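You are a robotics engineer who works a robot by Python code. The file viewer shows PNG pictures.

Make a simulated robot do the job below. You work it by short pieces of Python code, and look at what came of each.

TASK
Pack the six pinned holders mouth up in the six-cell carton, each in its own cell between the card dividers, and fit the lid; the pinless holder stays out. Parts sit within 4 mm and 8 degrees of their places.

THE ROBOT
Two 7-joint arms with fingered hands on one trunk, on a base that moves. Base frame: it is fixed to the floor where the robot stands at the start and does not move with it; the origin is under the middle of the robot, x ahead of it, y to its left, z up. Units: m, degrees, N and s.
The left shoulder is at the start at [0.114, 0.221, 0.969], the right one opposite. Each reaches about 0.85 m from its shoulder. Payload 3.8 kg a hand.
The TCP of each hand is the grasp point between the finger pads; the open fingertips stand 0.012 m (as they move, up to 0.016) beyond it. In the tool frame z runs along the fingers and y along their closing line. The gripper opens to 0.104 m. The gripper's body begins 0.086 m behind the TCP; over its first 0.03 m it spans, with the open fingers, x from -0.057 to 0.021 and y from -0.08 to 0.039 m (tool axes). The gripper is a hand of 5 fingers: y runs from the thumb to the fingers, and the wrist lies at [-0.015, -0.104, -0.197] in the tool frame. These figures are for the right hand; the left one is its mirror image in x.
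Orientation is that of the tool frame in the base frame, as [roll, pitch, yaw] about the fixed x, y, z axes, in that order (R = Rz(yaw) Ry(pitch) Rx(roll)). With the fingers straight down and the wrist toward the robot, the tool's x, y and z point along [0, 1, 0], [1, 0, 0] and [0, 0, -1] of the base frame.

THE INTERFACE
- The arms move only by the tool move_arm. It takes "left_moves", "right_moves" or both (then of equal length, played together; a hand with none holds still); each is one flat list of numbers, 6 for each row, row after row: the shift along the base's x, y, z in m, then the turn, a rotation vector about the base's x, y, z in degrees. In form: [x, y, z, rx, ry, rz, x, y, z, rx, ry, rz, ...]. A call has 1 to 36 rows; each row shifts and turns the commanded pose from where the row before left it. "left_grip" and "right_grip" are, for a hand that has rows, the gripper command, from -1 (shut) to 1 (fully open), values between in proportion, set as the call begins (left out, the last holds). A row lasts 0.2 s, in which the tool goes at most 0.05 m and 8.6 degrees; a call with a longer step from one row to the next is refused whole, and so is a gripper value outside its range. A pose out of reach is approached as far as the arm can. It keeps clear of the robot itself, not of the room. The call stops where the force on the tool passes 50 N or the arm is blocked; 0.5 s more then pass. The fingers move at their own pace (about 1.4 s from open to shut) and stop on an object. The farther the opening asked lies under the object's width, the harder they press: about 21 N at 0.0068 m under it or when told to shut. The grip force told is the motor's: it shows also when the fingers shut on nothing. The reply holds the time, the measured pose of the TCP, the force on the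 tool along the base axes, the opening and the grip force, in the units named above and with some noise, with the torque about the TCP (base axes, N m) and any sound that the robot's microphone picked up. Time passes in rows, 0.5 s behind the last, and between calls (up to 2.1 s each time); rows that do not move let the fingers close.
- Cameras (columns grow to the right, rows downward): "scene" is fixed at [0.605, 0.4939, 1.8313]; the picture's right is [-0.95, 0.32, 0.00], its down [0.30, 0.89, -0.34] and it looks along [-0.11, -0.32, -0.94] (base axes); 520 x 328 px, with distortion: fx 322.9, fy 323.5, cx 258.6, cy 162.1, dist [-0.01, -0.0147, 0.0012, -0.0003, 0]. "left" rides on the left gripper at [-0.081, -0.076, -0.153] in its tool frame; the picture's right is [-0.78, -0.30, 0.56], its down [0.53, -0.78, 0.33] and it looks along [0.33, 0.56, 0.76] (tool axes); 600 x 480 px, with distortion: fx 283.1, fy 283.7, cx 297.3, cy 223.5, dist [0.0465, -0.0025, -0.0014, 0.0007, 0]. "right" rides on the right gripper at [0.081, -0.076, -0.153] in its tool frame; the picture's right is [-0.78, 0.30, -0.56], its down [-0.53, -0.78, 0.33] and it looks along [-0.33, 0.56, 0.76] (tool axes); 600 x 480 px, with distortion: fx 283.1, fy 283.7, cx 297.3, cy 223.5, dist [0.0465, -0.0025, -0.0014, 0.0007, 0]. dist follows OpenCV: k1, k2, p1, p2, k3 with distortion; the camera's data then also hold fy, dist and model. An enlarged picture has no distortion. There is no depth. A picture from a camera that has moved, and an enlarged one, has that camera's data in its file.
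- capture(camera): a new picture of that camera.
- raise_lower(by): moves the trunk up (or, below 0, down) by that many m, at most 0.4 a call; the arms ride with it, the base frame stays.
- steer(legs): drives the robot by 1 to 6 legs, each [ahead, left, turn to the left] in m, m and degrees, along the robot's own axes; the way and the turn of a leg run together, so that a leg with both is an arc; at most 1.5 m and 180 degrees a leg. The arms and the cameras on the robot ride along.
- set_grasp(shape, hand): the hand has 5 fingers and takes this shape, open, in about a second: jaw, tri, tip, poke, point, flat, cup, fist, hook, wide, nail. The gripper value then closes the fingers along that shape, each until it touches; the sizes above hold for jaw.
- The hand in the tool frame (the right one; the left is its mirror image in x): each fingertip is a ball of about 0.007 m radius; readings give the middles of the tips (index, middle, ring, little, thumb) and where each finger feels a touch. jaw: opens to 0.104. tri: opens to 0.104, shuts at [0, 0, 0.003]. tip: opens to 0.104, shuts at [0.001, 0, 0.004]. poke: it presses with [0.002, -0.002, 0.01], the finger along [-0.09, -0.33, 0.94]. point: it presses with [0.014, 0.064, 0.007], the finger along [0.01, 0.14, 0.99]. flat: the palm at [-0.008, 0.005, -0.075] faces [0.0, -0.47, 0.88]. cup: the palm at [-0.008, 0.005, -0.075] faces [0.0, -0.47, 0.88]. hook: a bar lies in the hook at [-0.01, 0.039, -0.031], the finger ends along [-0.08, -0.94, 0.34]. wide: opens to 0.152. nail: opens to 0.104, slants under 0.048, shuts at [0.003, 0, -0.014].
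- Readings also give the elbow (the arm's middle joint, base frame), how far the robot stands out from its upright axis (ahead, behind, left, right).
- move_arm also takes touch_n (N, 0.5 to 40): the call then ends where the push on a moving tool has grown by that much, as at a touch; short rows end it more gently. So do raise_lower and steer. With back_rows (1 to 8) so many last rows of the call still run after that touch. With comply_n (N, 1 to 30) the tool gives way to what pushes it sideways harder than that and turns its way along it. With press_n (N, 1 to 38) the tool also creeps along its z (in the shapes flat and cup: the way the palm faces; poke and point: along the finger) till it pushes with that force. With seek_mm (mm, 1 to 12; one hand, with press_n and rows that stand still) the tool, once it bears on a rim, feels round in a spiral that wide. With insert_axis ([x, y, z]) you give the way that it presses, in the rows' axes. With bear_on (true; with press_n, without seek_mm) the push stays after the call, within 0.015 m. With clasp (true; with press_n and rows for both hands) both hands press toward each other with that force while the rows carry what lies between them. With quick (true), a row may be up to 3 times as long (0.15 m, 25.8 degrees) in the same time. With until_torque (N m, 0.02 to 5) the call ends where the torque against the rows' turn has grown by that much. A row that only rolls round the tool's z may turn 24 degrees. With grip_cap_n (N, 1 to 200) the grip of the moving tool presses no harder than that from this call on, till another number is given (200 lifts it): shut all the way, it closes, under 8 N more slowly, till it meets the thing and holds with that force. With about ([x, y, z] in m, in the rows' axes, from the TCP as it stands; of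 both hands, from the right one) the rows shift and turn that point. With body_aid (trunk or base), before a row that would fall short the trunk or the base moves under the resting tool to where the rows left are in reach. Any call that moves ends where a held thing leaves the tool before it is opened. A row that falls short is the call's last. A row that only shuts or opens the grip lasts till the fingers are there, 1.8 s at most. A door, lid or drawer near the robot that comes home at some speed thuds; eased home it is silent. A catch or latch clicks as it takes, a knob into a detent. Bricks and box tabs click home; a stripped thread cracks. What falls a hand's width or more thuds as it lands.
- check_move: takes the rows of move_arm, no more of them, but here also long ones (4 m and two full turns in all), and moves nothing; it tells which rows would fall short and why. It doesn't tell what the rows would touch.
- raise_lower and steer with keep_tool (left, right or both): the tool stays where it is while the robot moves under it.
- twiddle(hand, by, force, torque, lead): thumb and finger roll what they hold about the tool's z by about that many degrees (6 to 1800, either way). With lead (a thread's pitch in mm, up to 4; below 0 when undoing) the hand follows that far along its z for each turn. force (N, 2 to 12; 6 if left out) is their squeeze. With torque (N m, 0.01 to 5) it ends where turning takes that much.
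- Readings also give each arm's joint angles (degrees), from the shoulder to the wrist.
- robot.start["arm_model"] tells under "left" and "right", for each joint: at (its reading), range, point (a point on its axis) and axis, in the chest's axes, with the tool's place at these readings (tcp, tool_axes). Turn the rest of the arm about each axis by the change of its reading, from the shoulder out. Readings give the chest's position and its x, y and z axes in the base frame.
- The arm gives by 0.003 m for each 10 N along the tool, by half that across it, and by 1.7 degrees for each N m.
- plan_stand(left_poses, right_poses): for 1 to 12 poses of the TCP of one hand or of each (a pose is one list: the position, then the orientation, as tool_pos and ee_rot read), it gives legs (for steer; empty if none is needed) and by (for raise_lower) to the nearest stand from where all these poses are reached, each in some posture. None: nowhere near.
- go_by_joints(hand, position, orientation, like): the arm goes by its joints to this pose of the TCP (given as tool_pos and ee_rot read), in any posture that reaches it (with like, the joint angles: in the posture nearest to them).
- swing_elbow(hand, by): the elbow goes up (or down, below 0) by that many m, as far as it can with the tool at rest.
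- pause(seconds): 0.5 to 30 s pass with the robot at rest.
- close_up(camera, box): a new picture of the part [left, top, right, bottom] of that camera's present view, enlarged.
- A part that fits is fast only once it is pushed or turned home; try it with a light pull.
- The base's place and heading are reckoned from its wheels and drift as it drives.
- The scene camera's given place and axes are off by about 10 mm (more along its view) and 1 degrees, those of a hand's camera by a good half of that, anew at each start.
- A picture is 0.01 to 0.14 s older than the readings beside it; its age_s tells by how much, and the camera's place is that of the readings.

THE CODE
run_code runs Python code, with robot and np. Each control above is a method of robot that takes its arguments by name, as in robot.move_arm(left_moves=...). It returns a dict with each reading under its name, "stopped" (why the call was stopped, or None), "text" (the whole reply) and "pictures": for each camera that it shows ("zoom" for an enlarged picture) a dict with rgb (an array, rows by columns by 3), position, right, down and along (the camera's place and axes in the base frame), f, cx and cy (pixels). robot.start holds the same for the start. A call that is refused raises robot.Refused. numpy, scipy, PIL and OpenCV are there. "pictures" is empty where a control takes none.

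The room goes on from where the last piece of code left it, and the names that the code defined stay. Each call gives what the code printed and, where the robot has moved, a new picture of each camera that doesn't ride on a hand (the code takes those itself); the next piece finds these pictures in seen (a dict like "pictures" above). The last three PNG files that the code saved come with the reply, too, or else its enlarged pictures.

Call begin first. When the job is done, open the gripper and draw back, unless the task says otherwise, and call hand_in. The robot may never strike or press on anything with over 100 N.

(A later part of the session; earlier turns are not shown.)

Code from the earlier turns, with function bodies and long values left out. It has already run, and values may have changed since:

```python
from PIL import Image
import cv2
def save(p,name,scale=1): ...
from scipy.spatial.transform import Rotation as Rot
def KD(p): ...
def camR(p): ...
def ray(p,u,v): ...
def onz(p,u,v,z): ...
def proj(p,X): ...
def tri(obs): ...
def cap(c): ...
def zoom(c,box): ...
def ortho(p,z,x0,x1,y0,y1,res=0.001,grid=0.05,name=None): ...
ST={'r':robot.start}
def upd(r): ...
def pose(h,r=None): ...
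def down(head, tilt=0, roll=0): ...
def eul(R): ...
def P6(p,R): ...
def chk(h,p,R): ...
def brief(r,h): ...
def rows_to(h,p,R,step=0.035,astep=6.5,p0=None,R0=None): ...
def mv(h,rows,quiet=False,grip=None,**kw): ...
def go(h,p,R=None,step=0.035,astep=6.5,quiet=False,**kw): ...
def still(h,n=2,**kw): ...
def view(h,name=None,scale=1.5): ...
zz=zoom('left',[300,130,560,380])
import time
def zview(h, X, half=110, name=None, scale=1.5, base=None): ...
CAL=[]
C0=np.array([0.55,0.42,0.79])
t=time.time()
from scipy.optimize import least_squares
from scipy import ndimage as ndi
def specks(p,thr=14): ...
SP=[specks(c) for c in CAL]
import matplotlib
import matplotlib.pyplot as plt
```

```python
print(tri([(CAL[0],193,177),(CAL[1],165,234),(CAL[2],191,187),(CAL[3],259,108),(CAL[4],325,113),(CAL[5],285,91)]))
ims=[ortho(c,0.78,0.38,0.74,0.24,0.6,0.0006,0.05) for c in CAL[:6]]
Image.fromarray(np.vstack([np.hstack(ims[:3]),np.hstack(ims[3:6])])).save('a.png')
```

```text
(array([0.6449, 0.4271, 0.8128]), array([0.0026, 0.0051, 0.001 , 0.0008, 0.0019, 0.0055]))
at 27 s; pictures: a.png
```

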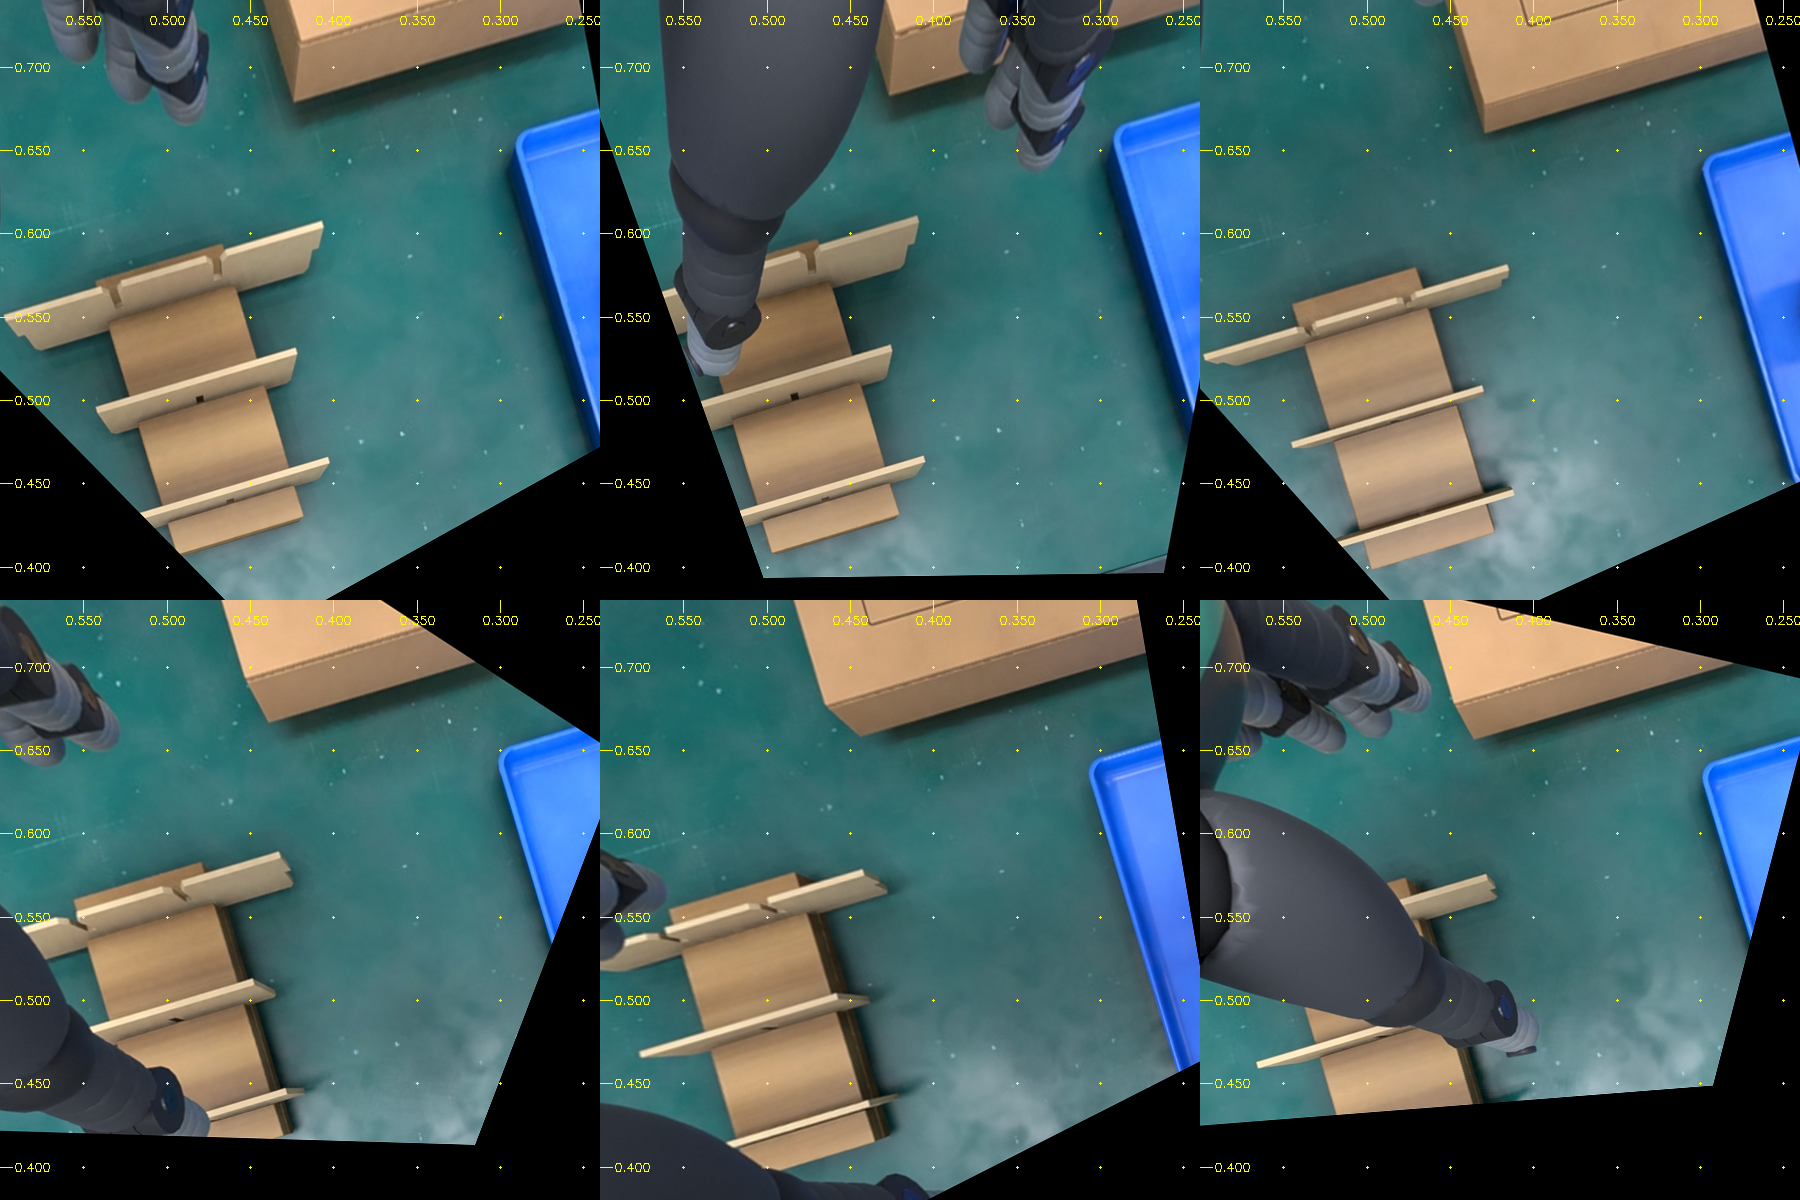

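```python
HE={'left':np.zeros(6),'right':np.zeros(6),'scene':np.zeros(6)}
def corr(p,he=None,extra=None):
    he=HE[p.get('hand','scene')] if he is None else he
    Rc=camR(p); U,_,Vt=np.linalg.svd(Rc); Rc=U@Vt
    q=dict(p); pos=np.array(p['position'])+Rc@he[:3]; Rn=Rc@Rot.from_rotvec(he[3:6]).as_matrix()
    if extra is not None:
        pos=pos+extra[:3]; Rn=Rot.from_rotvec(extra[3:]).as_matrix()@Rn
    q['position']=pos; q['right'],q['down'],q['along']=Rn.T
    return q
SP=[specks(c,9) for c in CAL]
def cluster(views,SP,z,tol,align=True):
    PX=[np.array([onz(corr(c),u,v,z)[:2] for u,v,_ in s]) for c,s in zip(views,SP)]
    ref=int(np.argmax([len(x) for x in PX])); tracks=[{'X':[x],'o':[(ref,j)]} for j,x in enumerate(PX[ref])]
    for i,X in enumerate(PX):
        if i==ref: continue
        T=np.array([np.mean(t['X'],0) for t in tracks]); sh=np.zeros(2)
        if align:
            D=(T[:,None]-X[None]).reshape(-1,2); D=D[np.linalg.norm(D,axis=1)<0.02]
            cnt=(np.linalg.norm(D[:,None]-D[None],axis=2)<0.002).sum(1); b=D[cnt.argmax()]; sh=D[np.linalg.norm(D-b,axis=1)<0.002].mean(0); print(i,sh,cnt.max(),len(X))
        for j,x in enumerate(X+sh):
            d=np.linalg.norm(T-x,axis=1); k=d.argmin()
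            if d[k]<tol and all(o[0]!=i for o in tracks[k]['o']): tracks[k]['X'].append(x); tracks[k]['o'].append((i,j))
            elif d[k]>tol*1.5: tracks.append({'X':[x],'o':[(i,j)]})
    return [t for t in tracks if len(t['o'])>=3]
def bundle(views,SP,tracks,z0,hand,sp=0.0003,sr=np.radians(0.1)):
    n=len(views); m=len(tracks)
    obs=[[(k,SP[i][j][:2]) for k,t in enumerate(tracks) for (ii,j) in t['o'] if ii==i] for i in range(n)]
    x0=np.r_[HE[hand],z0,np.zeros(6*n),np.array([np.mean(t['X'],0) for t in tracks]).ravel()]
    def f(x):
        he=x[:6]; z=x[6]; ex=x[7:7+6*n].reshape(n,6); P=np.c_[x[7+6*n:].reshape(m,2),np.full(m,z)]
        res=[he[:3]/0.006,he[3:]/0.012,(ex[:,:3]/sp).ravel(),(ex[:,3:]/sr).ravel()]
        for i in range(n):
            if obs[i]: res.append(((proj(corr(views[i],he,ex[i]),P[[o[0] for o in obs[i]]])-np.array([o[1] for o in obs[i]]))/0.4).ravel())
        return np.concatenate(res)
    s=least_squares(f,x0,loss='soft_l1',f_scale=2.0,x_scale=0.001)
    cov=np.linalg.inv(s.jac.T@s.jac); sd=np.sqrt(np.diag(cov))
    r=f(s.x)[6+6*n:]*0.4
    print('he mm',s.x[:3]*1e3,'deg',np.degrees(s.x[3:6]),'z',s.x[6],'sd',sd[:3]*1e3,np.degrees(sd[3:6]),sd[6]*1e3,'rms px',r.std(),np.median(abs(r)),len(r)//2)
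    ex=s.x[7:7+6*n].reshape(n,6); print(np.c_[ex[:,:3]*1e3,np.degrees(ex[:,3:])].round(2))
    return s.x[:6],s.x[6],ex,s.x[7+6*n:].reshape(m,2)
tr=cluster(CAL,SP,0.805,0.003); print(len(tr))
HE['left'],ZT,EX,PTS=bundle(CAL,SP,tr,0.805,'left')
tr=cluster(CAL,SP,ZT,0.002,False); print(len(tr))
HE['left'],ZT,EX,PTS=bundle(CAL,SP,tr,ZT,'left')
```

```text
0 [-0.0001 -0.0075] 25 32
1 [-0.0026 -0.0096] 20 27
2 [-0.0034 -0.0075] 32 36
4 [-0.0006  0.0034] 29 43
5 [0.0033 0.0001] 24 28
6 [ 0.003  -0.0022] 22 30
37
he mm [-2.388  -4.8371  5.9177] deg [0.338  0.3781 0.1808] z 0.8019202644011063 sd [0.7127 0.893  1.3095] [0.144  0.0996 0.1643] 1.3944845910269392 rms px 0.2532627816023 0.04884733001928154 183
[[ 0.33 -0.16 -0.31 -0.06 -0.02  0.  ]
 [ 0.02  0.12  0.21  0.02 -0.08  0.04]
 [-0.16 -0.1   0.09 -0.03  0.14  0.01]
 [-0.01  0.65 -0.55  0.04  0.12 -0.02]
 [-0.1  -0.1   0.03 -0.    0.01  0.04]
 [ 0.32 -0.17  0.31 -0.01 -0.29 -0.01]
 [-0.41 -0.05  0.09  0.05  0.04 -0.  ]]
35
he mm [-2.8962 -4.7531  5.8957] deg [0.4102 0.4604 0.2384] z 0.8023791310230545 sd [0.794  0.9108 1.4462] [0.1486 0.107  0.1656] 1.4407950086569137 rms px 0.1993941195986301 0.04983047545148622 165
[[ 0.35 -0.18 -0.23 -0.05 -0.04  0.01]
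 [-0.05  0.14  0.38  0.03 -0.1   0.06]
 [-0.16 -0.06  0.02 -0.04  0.12 -0.01]
 [-0.01  0.57 -0.49  0.04  0.12 -0.02]
 [-0.1  -0.14  0.09 -0.01  0.03  0.05]
 [ 0.33 -0.13  0.07 -0.07 -0.26 -0.03]
 [-0.32 -0.06  0.11  0.05  0.01  0.  ]]
at 27 s; pictures: none, as the robot has not moved
```

```python
t=time.time()
for i in range(4):
    r=robot.capture(camera='left'); p=r['pictures']['left']; print(p['position'],p['along'],r.get('left_tool_pos'),r.get('clock'))
print(time.time()-t, r.keys())
for i in range(4):
    r=robot.pause(seconds=0.5); print(r['left_tool_pos'],r['left_ee_rot'],r['left_contact_force'],r['left_joint angles'])
upd(r)
print(time.time()-t)
```

```text
[0.3429 0.3464 1.0345] [ 0.7191  0.4547 -0.5254] None None
[0.3429 0.3464 1.0345] [ 0.7191  0.4547 -0.5254] None None
[0.3429 0.3464 1.0345] [ 0.7191  0.4547 -0.5254] None None
[0.3429 0.3464 1.0345] [ 0.7191  0.4547 -0.5254] None None
2.1529951095581055 dict_keys(['stopped', 'text', 'taken', 'pictures'])
[0.4504, 0.4514, 0.9206] [164.7, -9.4, 92.2] [0.7, -0.5, -0.4] [79.2, 138.0, -84.7, 143.8, 59.0, -23.7, 28.7]
[0.4503, 0.4514, 0.9206] [164.7, -9.4, 92.2] [0.7, -0.7, -0.9] [79.2, 138.0, -84.7, 143.8, 59.0, -23.7, 28.7]
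[0.4503, 0.4514, 0.9206] [164.7, -9.4, 92.2] [-0.2, -0.3, 0.2] [79.2, 138.0, -84.7, 143.8, 59.0, -23.7, 28.7]
[0.4503, 0.4514, 0.9206] [164.7, -9.4, 92.2] [0.1, 0.6, -0.4] [79.2, 138.0, -84.7, 143.8, 59.0, -23.7, 28.7]
3.516803503036499
at 29 s; pictures: scene
```

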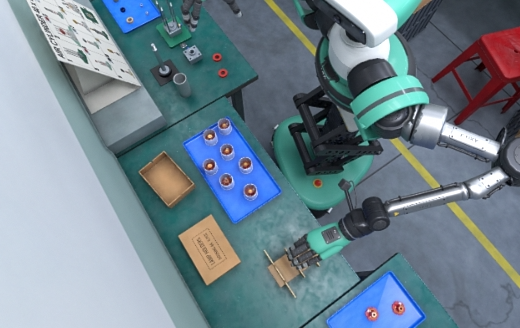

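```python
CC=[corr(c,HE['left'],e) for c,e in zip(CAL,EX)]
def planeim(p,O,a,b,ra,rb,res=0.0002,grid=0.01,name=None,lab=True):
    # image of plane O + s*a + t*b ; s to the right, t up
    s=np.arange(ra[0],ra[1],res); t=np.arange(rb[1],rb[0],-res)
    T,S=np.meshgrid(t,s,indexing='ij')
    P=(np.array(O)+S[...,None]*np.array(a)+T[...,None]*np.array(b)).reshape(-1,3)
    K,d=KD(p); c=(P-np.array(p['position']))@camR(p)
    zc_=np.maximum(c[:,2],1e-3); x=c[:,0]/zc_; y=c[:,1]/zc_; r2=x*x+y*y
    rad=1+d[0]*r2+d[1]*r2**2+d[4]*r2**3
    u=K[0,0]*(x*rad+2*d[2]*x*y+d[3]*(r2+2*x*x))+K[0,2]; v=K[1,1]*(y*rad+d[2]*(r2+2*y*y)+2*d[3]*x*y)+K[1,2]
    u[r2>3]=-9
    im=cv2.remap(p['rgb'],u.reshape(S.shape).astype('f4'),v.reshape(S.shape).astype('f4'),cv2.INTER_CUBIC)
    if grid:
        gs=np.arange(np.ceil(ra[0]/grid-1e-6)*grid,ra[1],grid); gt=np.arange(np.ceil(rb[0]/grid-1e-6)*grid,rb[1],grid)
        for g in gt:
            r=int(round((rb[1]-g)/res))
            if lab: cv2.putText(im,'%d'%round(g*1e3),(2,r+4),0,0.4,(255,255,0),1)
            for h in gs: cv2.circle(im,(int(round((h-ra[0])/res)),r),1,(255,0,0),-1)
        for h in gs:
            if lab: cv2.putText(im,'%d'%round(h*1e3),(int(round((h-ra[0])/res))-10,12),0,0.4,(255,255,0),1)
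    if name: Image.fromarray(im).save(name)
    return im
def ax(head): 
    a=np.radians(head); return np.array([np.cos(a),np.sin(a),0]),np.array([np.sin(a),-np.cos(a),0])  # forward, right
UP=np.array([0,0,1.])
print(tri([(CC[0],266,196),(CC[1],244,222),(CC[2],279,218),(CC[3],284,198),(CC[4],296,205),(CC[5],292,207)]))
print(tri([(CC[0],167,441),(CC[2],224,457)]))
f_,r_=ax(15)
ims=[planeim(c,[0.49,0.48,0.839],r_,f_,(-0.1,0.1),(-0.08,0.09),0.00035) for c in CC[:6]]
Image.fromarray(np.vstack([np.hstack(ims[:3]),np.hstack(ims[3:6])])).save('a.png')
```

```text
(array([0.5676, 0.4119, 0.8415]), array([0.0006, 0.0009, 0.0001, 0.0007, 0.0005, 0.0003]))
(array([0.5223, 0.5629, 0.8431]), array([0.0001, 0.0001]))
at 29 s; pictures: a.png
```

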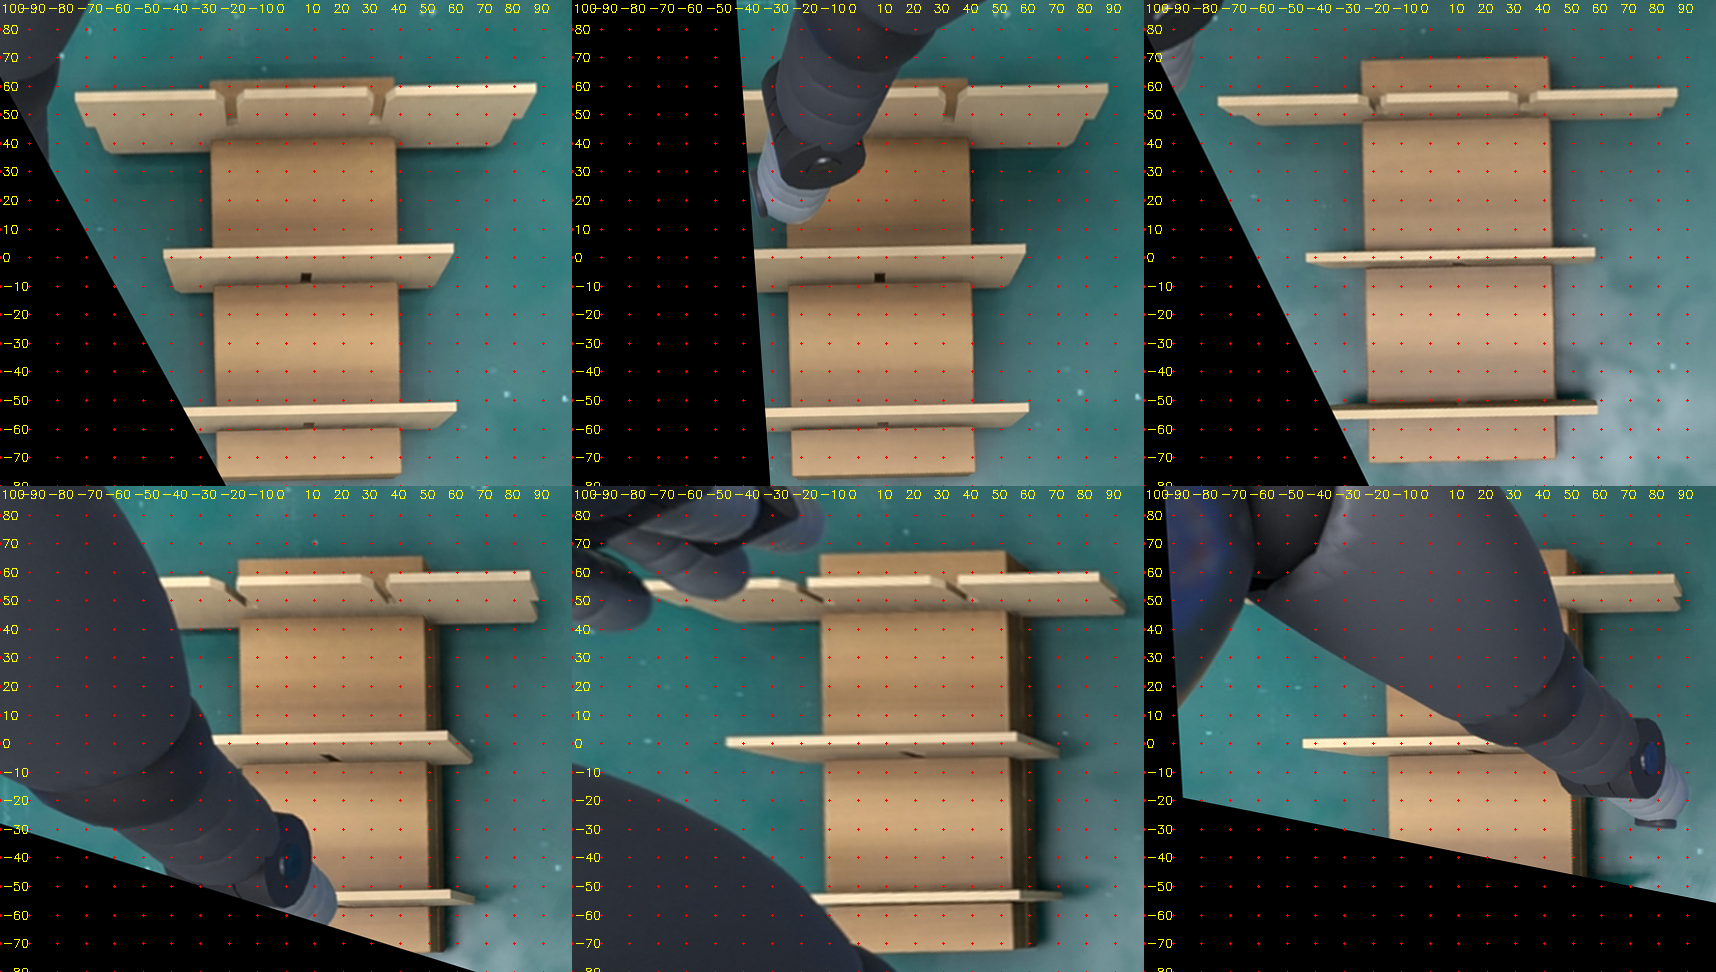

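```python
f_,r_=ax(16.1)
O=np.array([0.49,0.48,0.842])+0.0065*r_
ims=[planeim(c,O,r_,f_,(-0.09,0.09),(-0.07,0.07),0.0002) for c in (CC[0],CC[2],CC[4],CC[6])]
Image.fromarray(np.vstack([np.hstack(ims[:2]),np.hstack(ims[2:4])])).save('a.png')
zA=corr(zview('left',O+0.054*f_-0.015*UP,75),HE['left'],EX[6])
zB=corr(zview('left',O-0.054*f_-0.015*UP,75),HE['left'],EX[6])
i1=planeim(zA,O+0.0535*f_,r_,UP,(-0.09,0.09),(-0.045,0.01),0.000125,0.005,lab=False)
i2=planeim(zB,O-0.0555*f_,r_,UP,(-0.09,0.09),(-0.045,0.01),0.000125,0.005,lab=False)
Image.fromarray(np.vstack([i1,i2])).save('b.png')
```

```text
at 29 s; pictures: a.png, b.png
```

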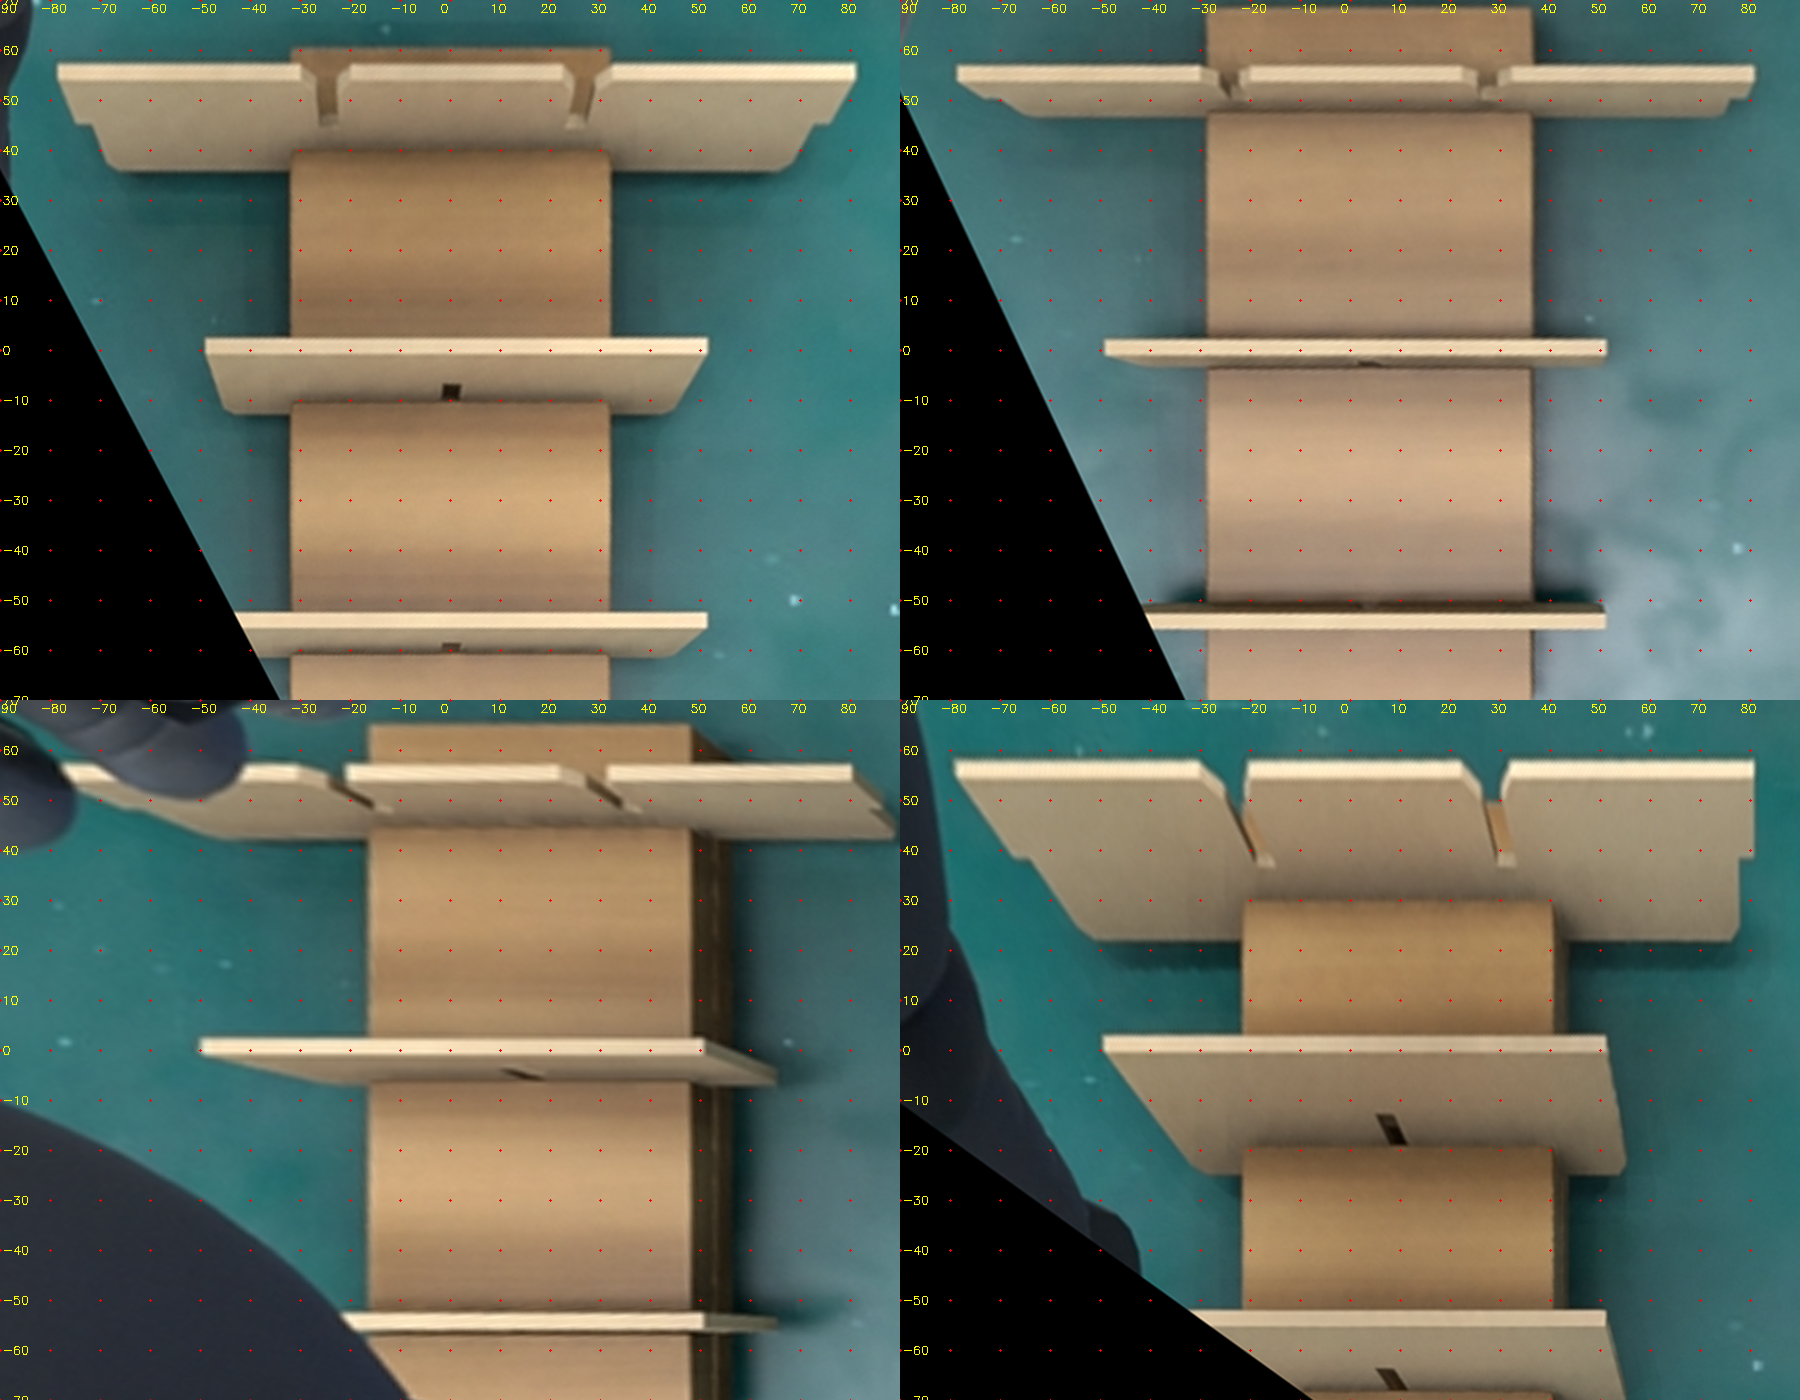

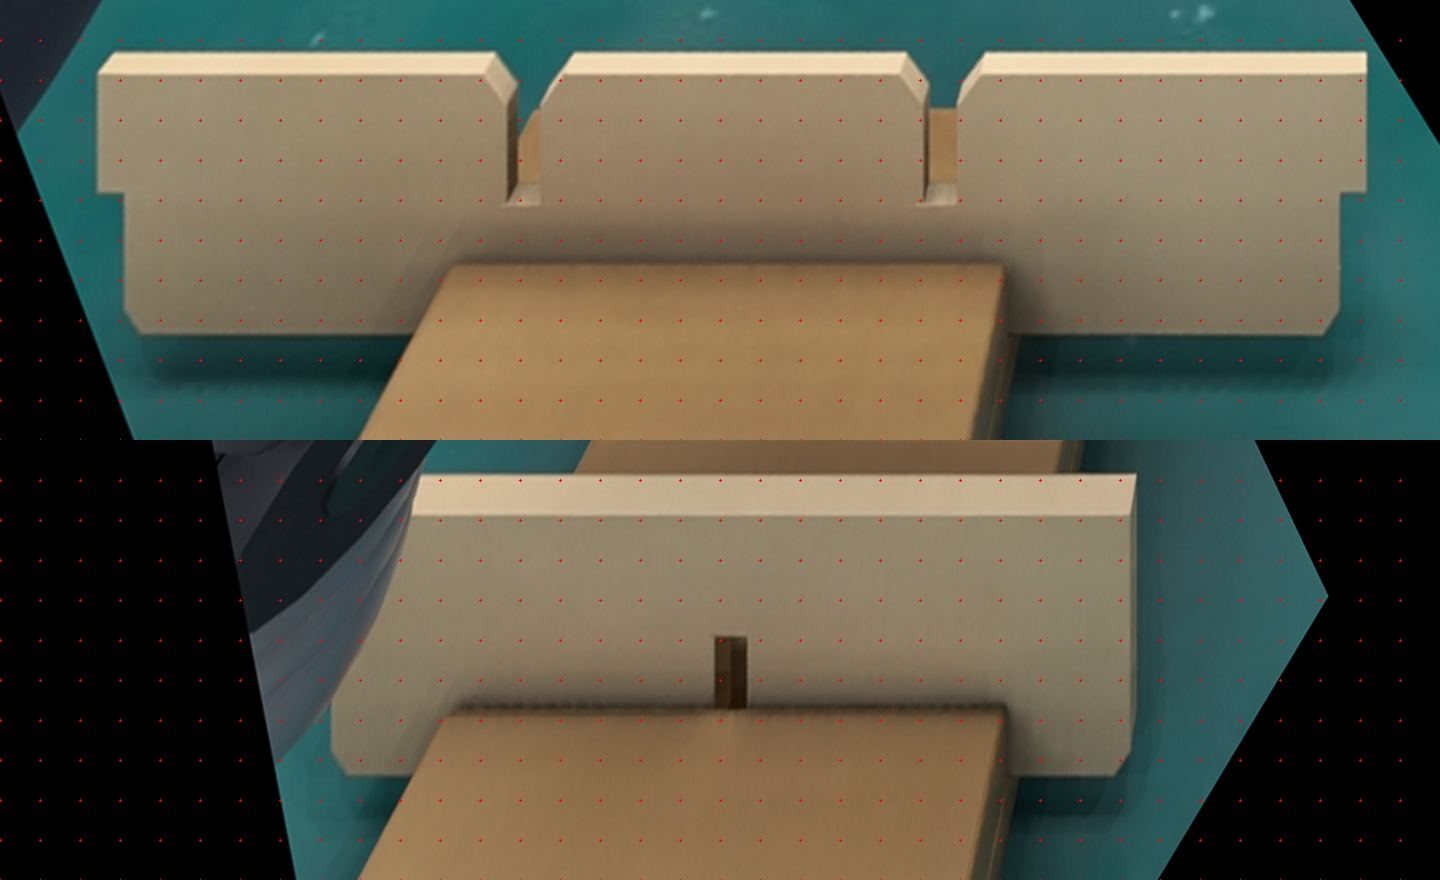

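```python
DV=[O+0.0012*r_+0.0557*f_,O+0.001*r_+0.0008*f_,O+0.001*r_-0.054*f_]; DH=16.1
print(DV)
def snap(h,X,half=110,name=None,scale=1.5): return corr(zview(h,X,half,name,scale))
go('left',[0.55,0.35,1.0],down(15),quiet=True)
BX=np.array([0.785,0.10,0.83]); VB=[]; VH=[]
for p,R in [([0.72,0.22,0.95],down(25,0)),([0.76,0.14,0.95],down(-30,0)),([0.72,0.13,0.95],down(-65,0)),([0.70,0.16,0.96],down(55,0))]:
    print(chk('left',p,R))
    r=go('left',p,R); still('left',3,quiet=True)
    VB.append(snap('left',BX,110)); VH.append(corr(view('left')))
Image.fromarray(np.vstack([np.hstack([c['rgb'][:470,:600] for c in VB[:2]]),np.hstack([c['rgb'][:470,:600] for c in VB[2:4]])])).save('a.png')
Image.fromarray(np.vstack([np.hstack([c['rgb'][:470,:600] for c in VH[:2]]),np.hstack([c['rgb'][:470,:600] for c in VH[2:4]])])).save('b.png')
```

```text
[array([0.5457, 0.488 , 0.842 ]), array([0.4928, 0.473 , 0.842 ]), array([0.4402, 0.4578, 0.842 ])]
  !! left hand out of reach, approached as far as the arm can: row 1 (row 1: joint 4 at its end (1 is at the shoulder); short by 0.017 m and 2.0 degrees)
every row is in reach
left t=31.8 pos [0.7204, 0.2205, 0.9503] rot [179.9, -0.1, 115.2] F [-0.3, 0.1, -0.6] T [-0.01, 0.01, 0.01] w 0.1036 gf 0.0 elb [0.3845, 0.4148, 1.0897] STOP: None
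every row is in reach
left t=34.8 pos [0.7601, 0.1379, 0.9491] rot [-179.7, 0.0, 60.0] F [-1.2, 0.1, 1.1] T [-0.02, 0.02, 0.02] w 0.1036 gf 0.0 elb [0.4076, 0.3818, 1.0836] STOP: None
every row is in reach
left t=37.4 pos [0.7194, 0.1303, 0.9517] rot [-179.8, -0.4, 24.7] F [-0.3, -0.2, -0.4] T [0.0, 0.01, 0.02] w 0.1036 gf 0.1 elb [0.4049, 0.3878, 1.0762] STOP: None
every row is in reach
left t=42.6 pos [0.701, 0.1604, 0.9606] rot [-179.9, 0.4, 145.1] F [-0.3, 0.4, -0.1] T [-0.02, -0.01, -0.05] w 0.1036 gf 0.2 elb [0.4341, 0.3455, 1.1062] STOP: None
at 43 s; pictures: scene, a.png, b.png
```

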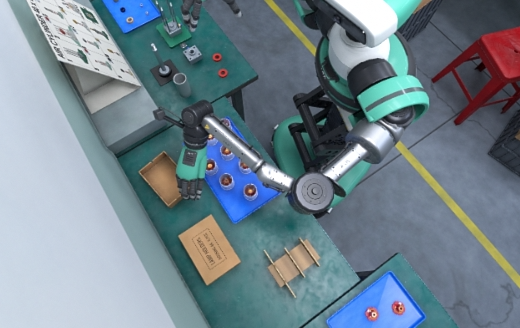

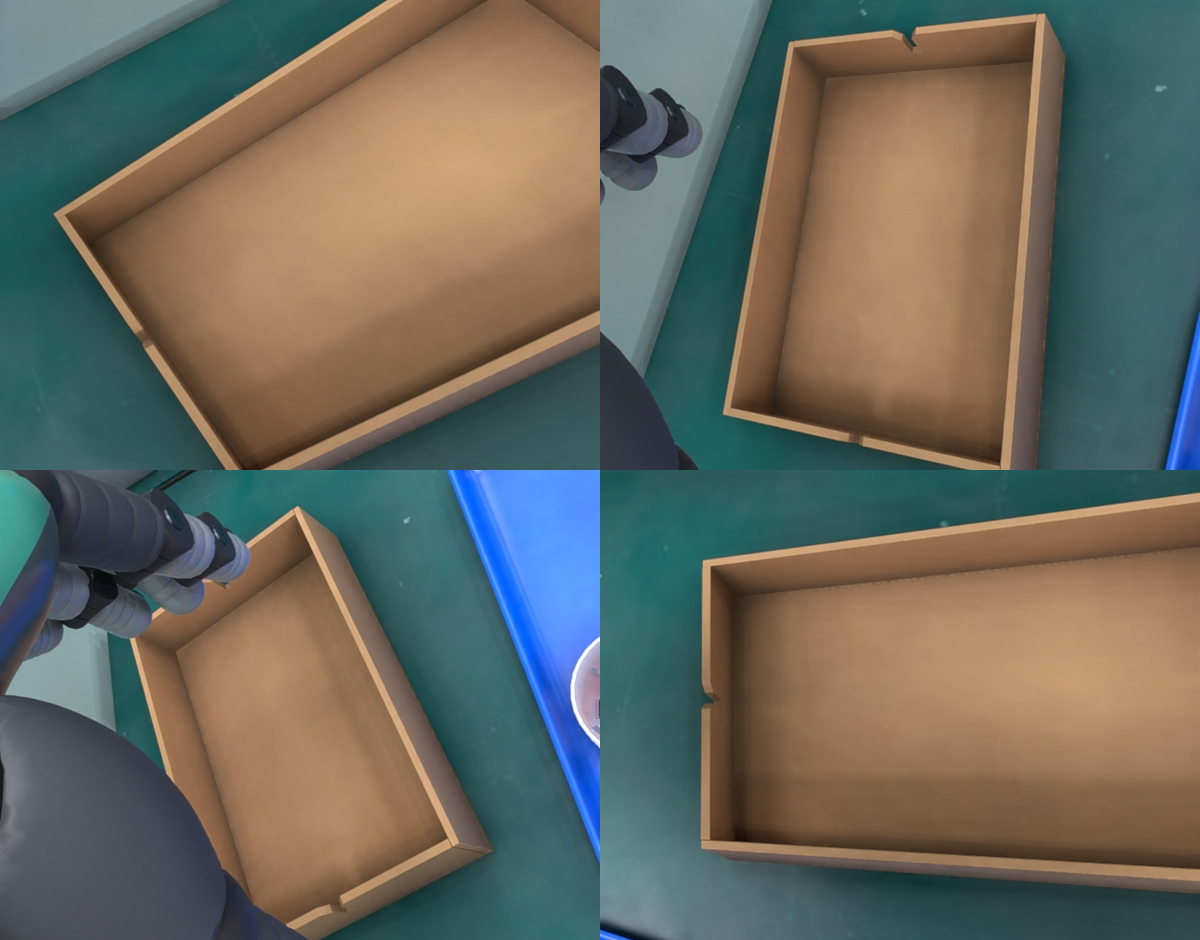

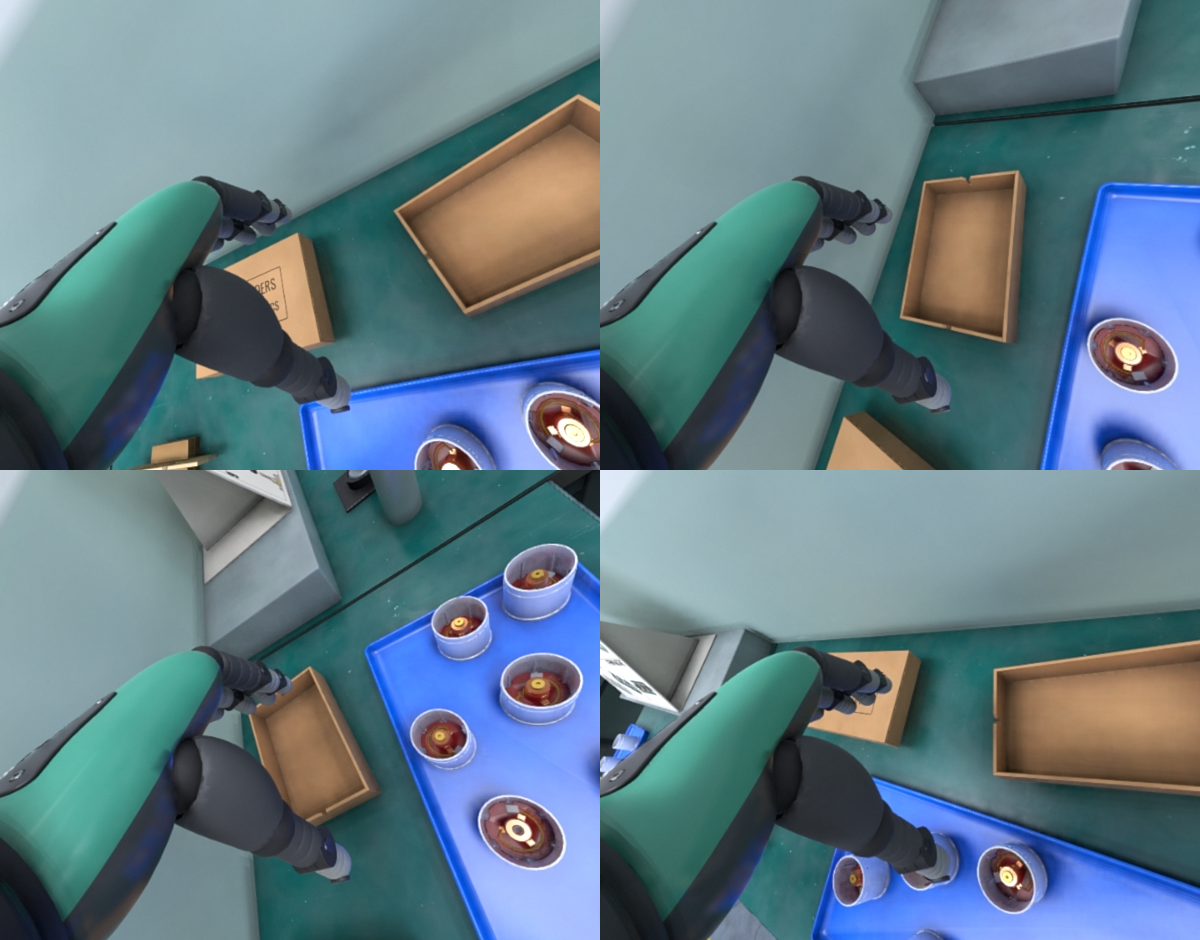

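```python
A=tri([(VB[0],54,213),(VB[1],123,413),(VB[3],103,91)]);print('far left',A)
B=tri([(VB[1],189,42),(VH[0],578,96)]);print('far right',B)
C=tri([(VB[1],445,14),(VB[2],297,37)]);print('near right',C)
D=tri([(VB[2],457,376),(VB[3],102,378),(VH[0],467,314)]);print('near left',D)
print('bottom',tri([(VB[2],492,381),(VH[0],469,316)]))
cen=(A[0]+B[0]+C[0]+D[0])/4; e=(B[0]-A[0]+C[0]-D[0])/2; print(cen,np.linalg.norm(e),np.degrees(np.arctan2(e[1],e[0]))+90,np.linalg.norm(A[0]-D[0]))
BH=np.degrees(np.arctan2(e[1],e[0]))+90; BC=cen
f_,r_=ax(BH)
ims=[planeim(c,BC,r_,f_,(-0.09,0.09),(-0.065,0.065),0.0002) for c in VB]
Image.fromarray(np.vstack([np.hstack(ims[:2]),np.hstack(ims[2:4])])).save('a.png')
```

```text
far left (array([0.816 , 0.1891, 0.8345]), array([0.0002, 0.0002, 0.0001]))
far right (array([0.8768, 0.0471, 0.8447]), array([0.0002, 0.0002]))
near right (array([ 0.7879, -0.0009,  0.8363]), array([0.0008, 0.0008]))
near left (array([0.7192, 0.1425, 0.8345]), array([0.0021, 0.0001, 0.002 ]))
bottom (array([0.7202, 0.1431, 0.7979]), array([0.0006, 0.0006]))
[0.8    0.0945 0.8375] 0.15683054371135313 24.401455822384733 0.10744740639701682
at 43 s; pictures: a.png
```

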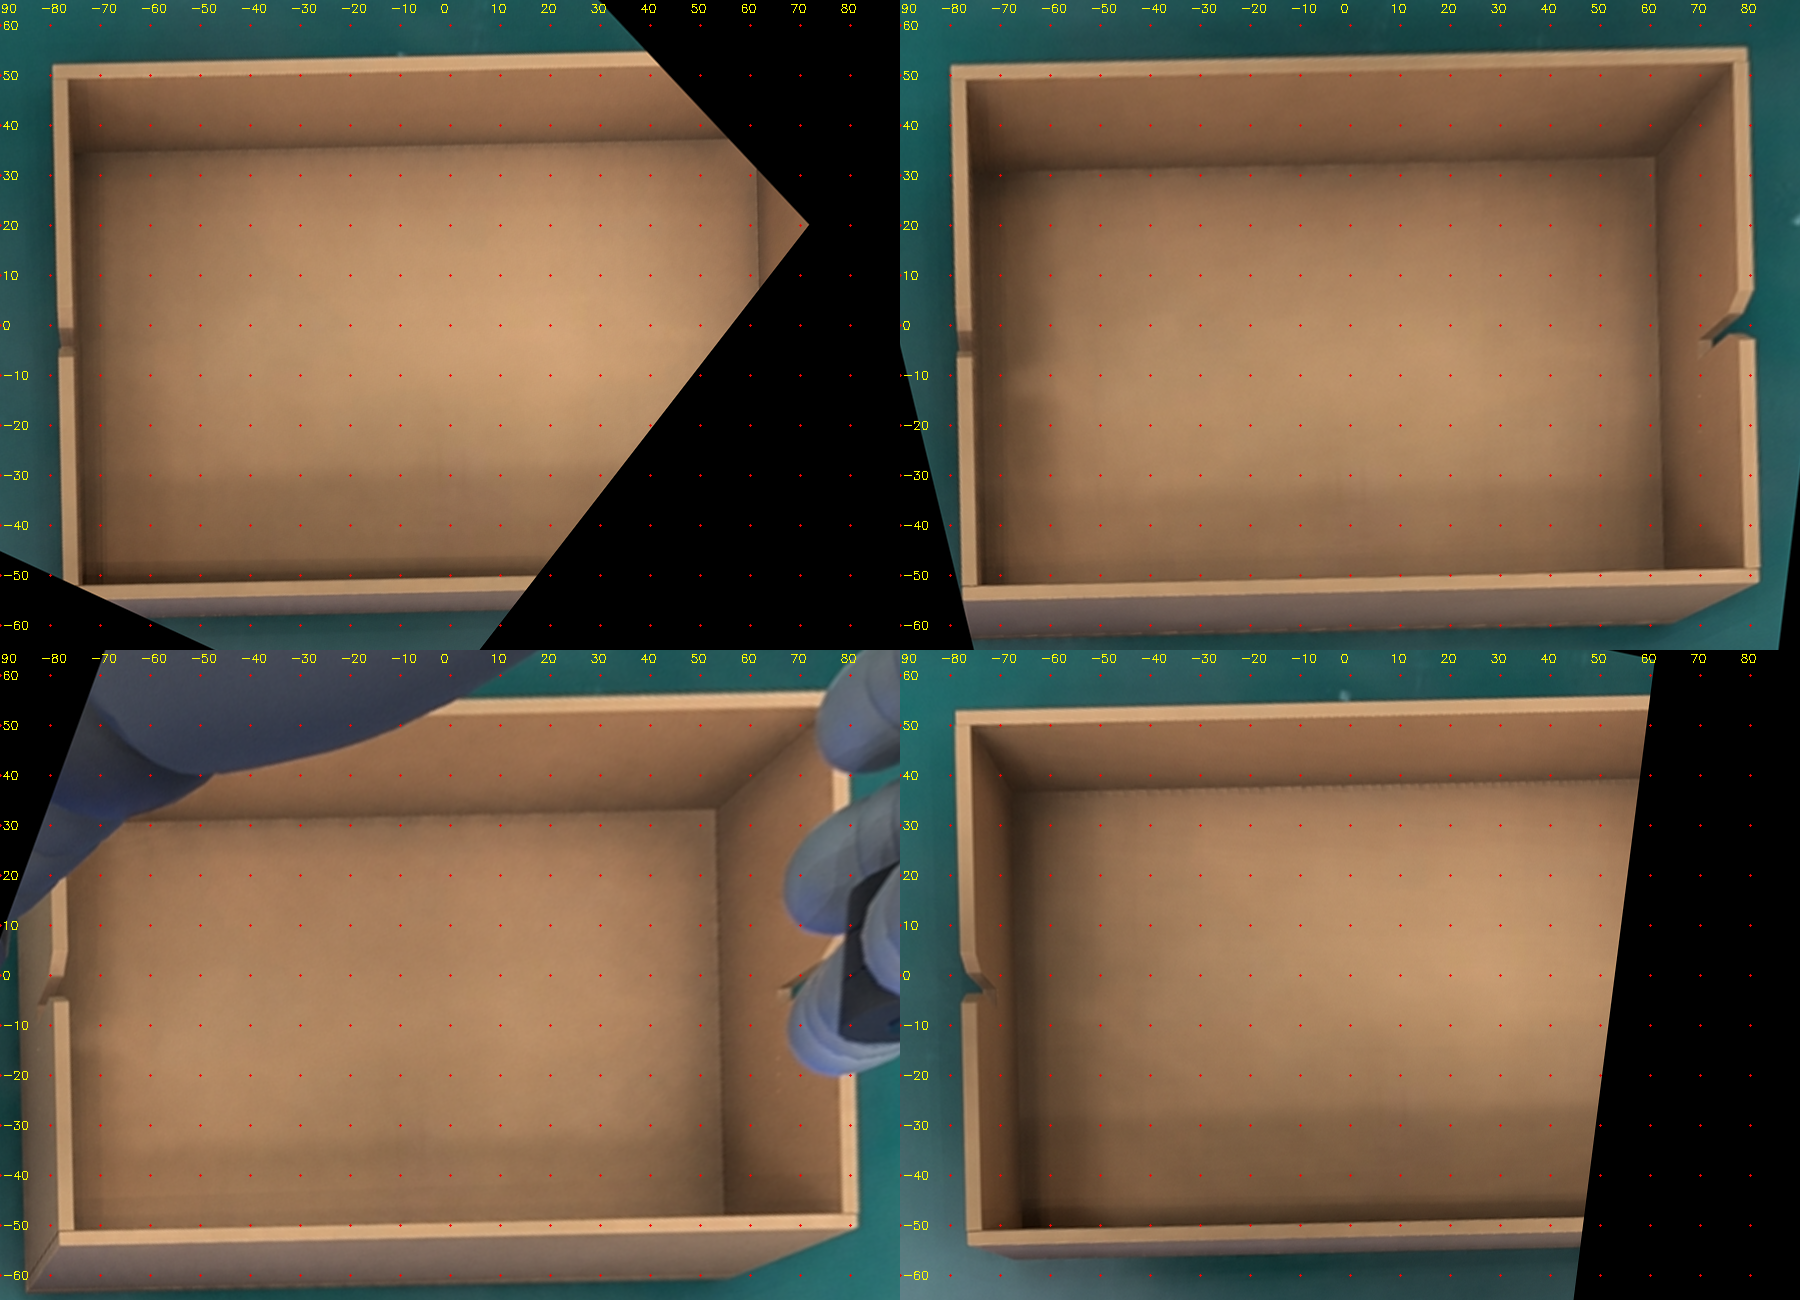

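```python
BC=BC+0.001*r_+0.0007*f_; BC[2]=0.8368; BH=25.65
VT=[]
for p,R in [([0.62,0.20,0.98],down(0,0)),([0.60,0.20,0.97],down(-45,0)),([0.56,0.08,0.97],down(-30,0)),([0.50,0.15,0.96],down(-10,15))]:
    print(chk('left',p,R))
    r=go('left',p,R); still('left',3,quiet=True)
    VT.append([corr(view('left'))]+[snap('left',X,90) for X in ([0.57,0.19,0.83],[0.6,0.08,0.83],[0.58,0.0,0.83])])
Image.fromarray(np.vstack([np.hstack([c[0]['rgb'] for c in VT[:2]]),np.hstack([c[0]['rgb'] for c in VT[2:4]])])).save('a.png')
save(VT[3][2],'b.png',2)
```

```text
every row is in reach
left t=45.7 pos [0.6201, 0.2009, 0.9795] rot [179.8, -0.3, 90.2] F [0.0, 0.0, 1.5] T [0.01, 0.0, 0.03] w 0.1036 gf 0.0 elb [0.3211, 0.4695, 1.1167] STOP: None
every row is in reach
left t=48.4 pos [0.6, 0.1987, 0.9696] rot [179.9, 0.2, 45.1] F [-0.2, -0.2, -0.3] T [-0.03, 0.01, 0.01] w 0.1036 gf 0.1 elb [0.2875, 0.4875, 1.1048] STOP: None
every row is in reach
left t=50.6 pos [0.5605, 0.08, 0.9699] rot [-179.8, 0.2, 59.7] F [0.2, 0.8, -0.4] T [-0.01, -0.01, 0.0] w 0.1036 gf 0.0 elb [0.3572, 0.4462, 1.1109] STOP: None
left hand would fall short: row 1 (row 1: joint 4 at its end (1 is at the shoulder); short by 0.045 m and 12.0 degrees; the last pose is in reach with the trunk moved by 0.15 m; with body_aid the robot looks for a place from which the rows are in reach)
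left t=52.4 pos [0.5293, 0.1158, 0.9668] rot [172.3, -0.5, 70.6] F [0.2, 0.0, 0.8] T [-0.02, 0.01, -0.04] w 0.1036 gf 0.1 elb [0.3009, 0.4819, 1.1052] STOP: None
  !! left hand out of reach, approached as far as the arm can: row 3 (row 3: joint 4 at its end (1 is at the shoulder); short by 0.01 m and 3.0 degrees)
at 53 s; pictures: scene, a.png, b.png
```

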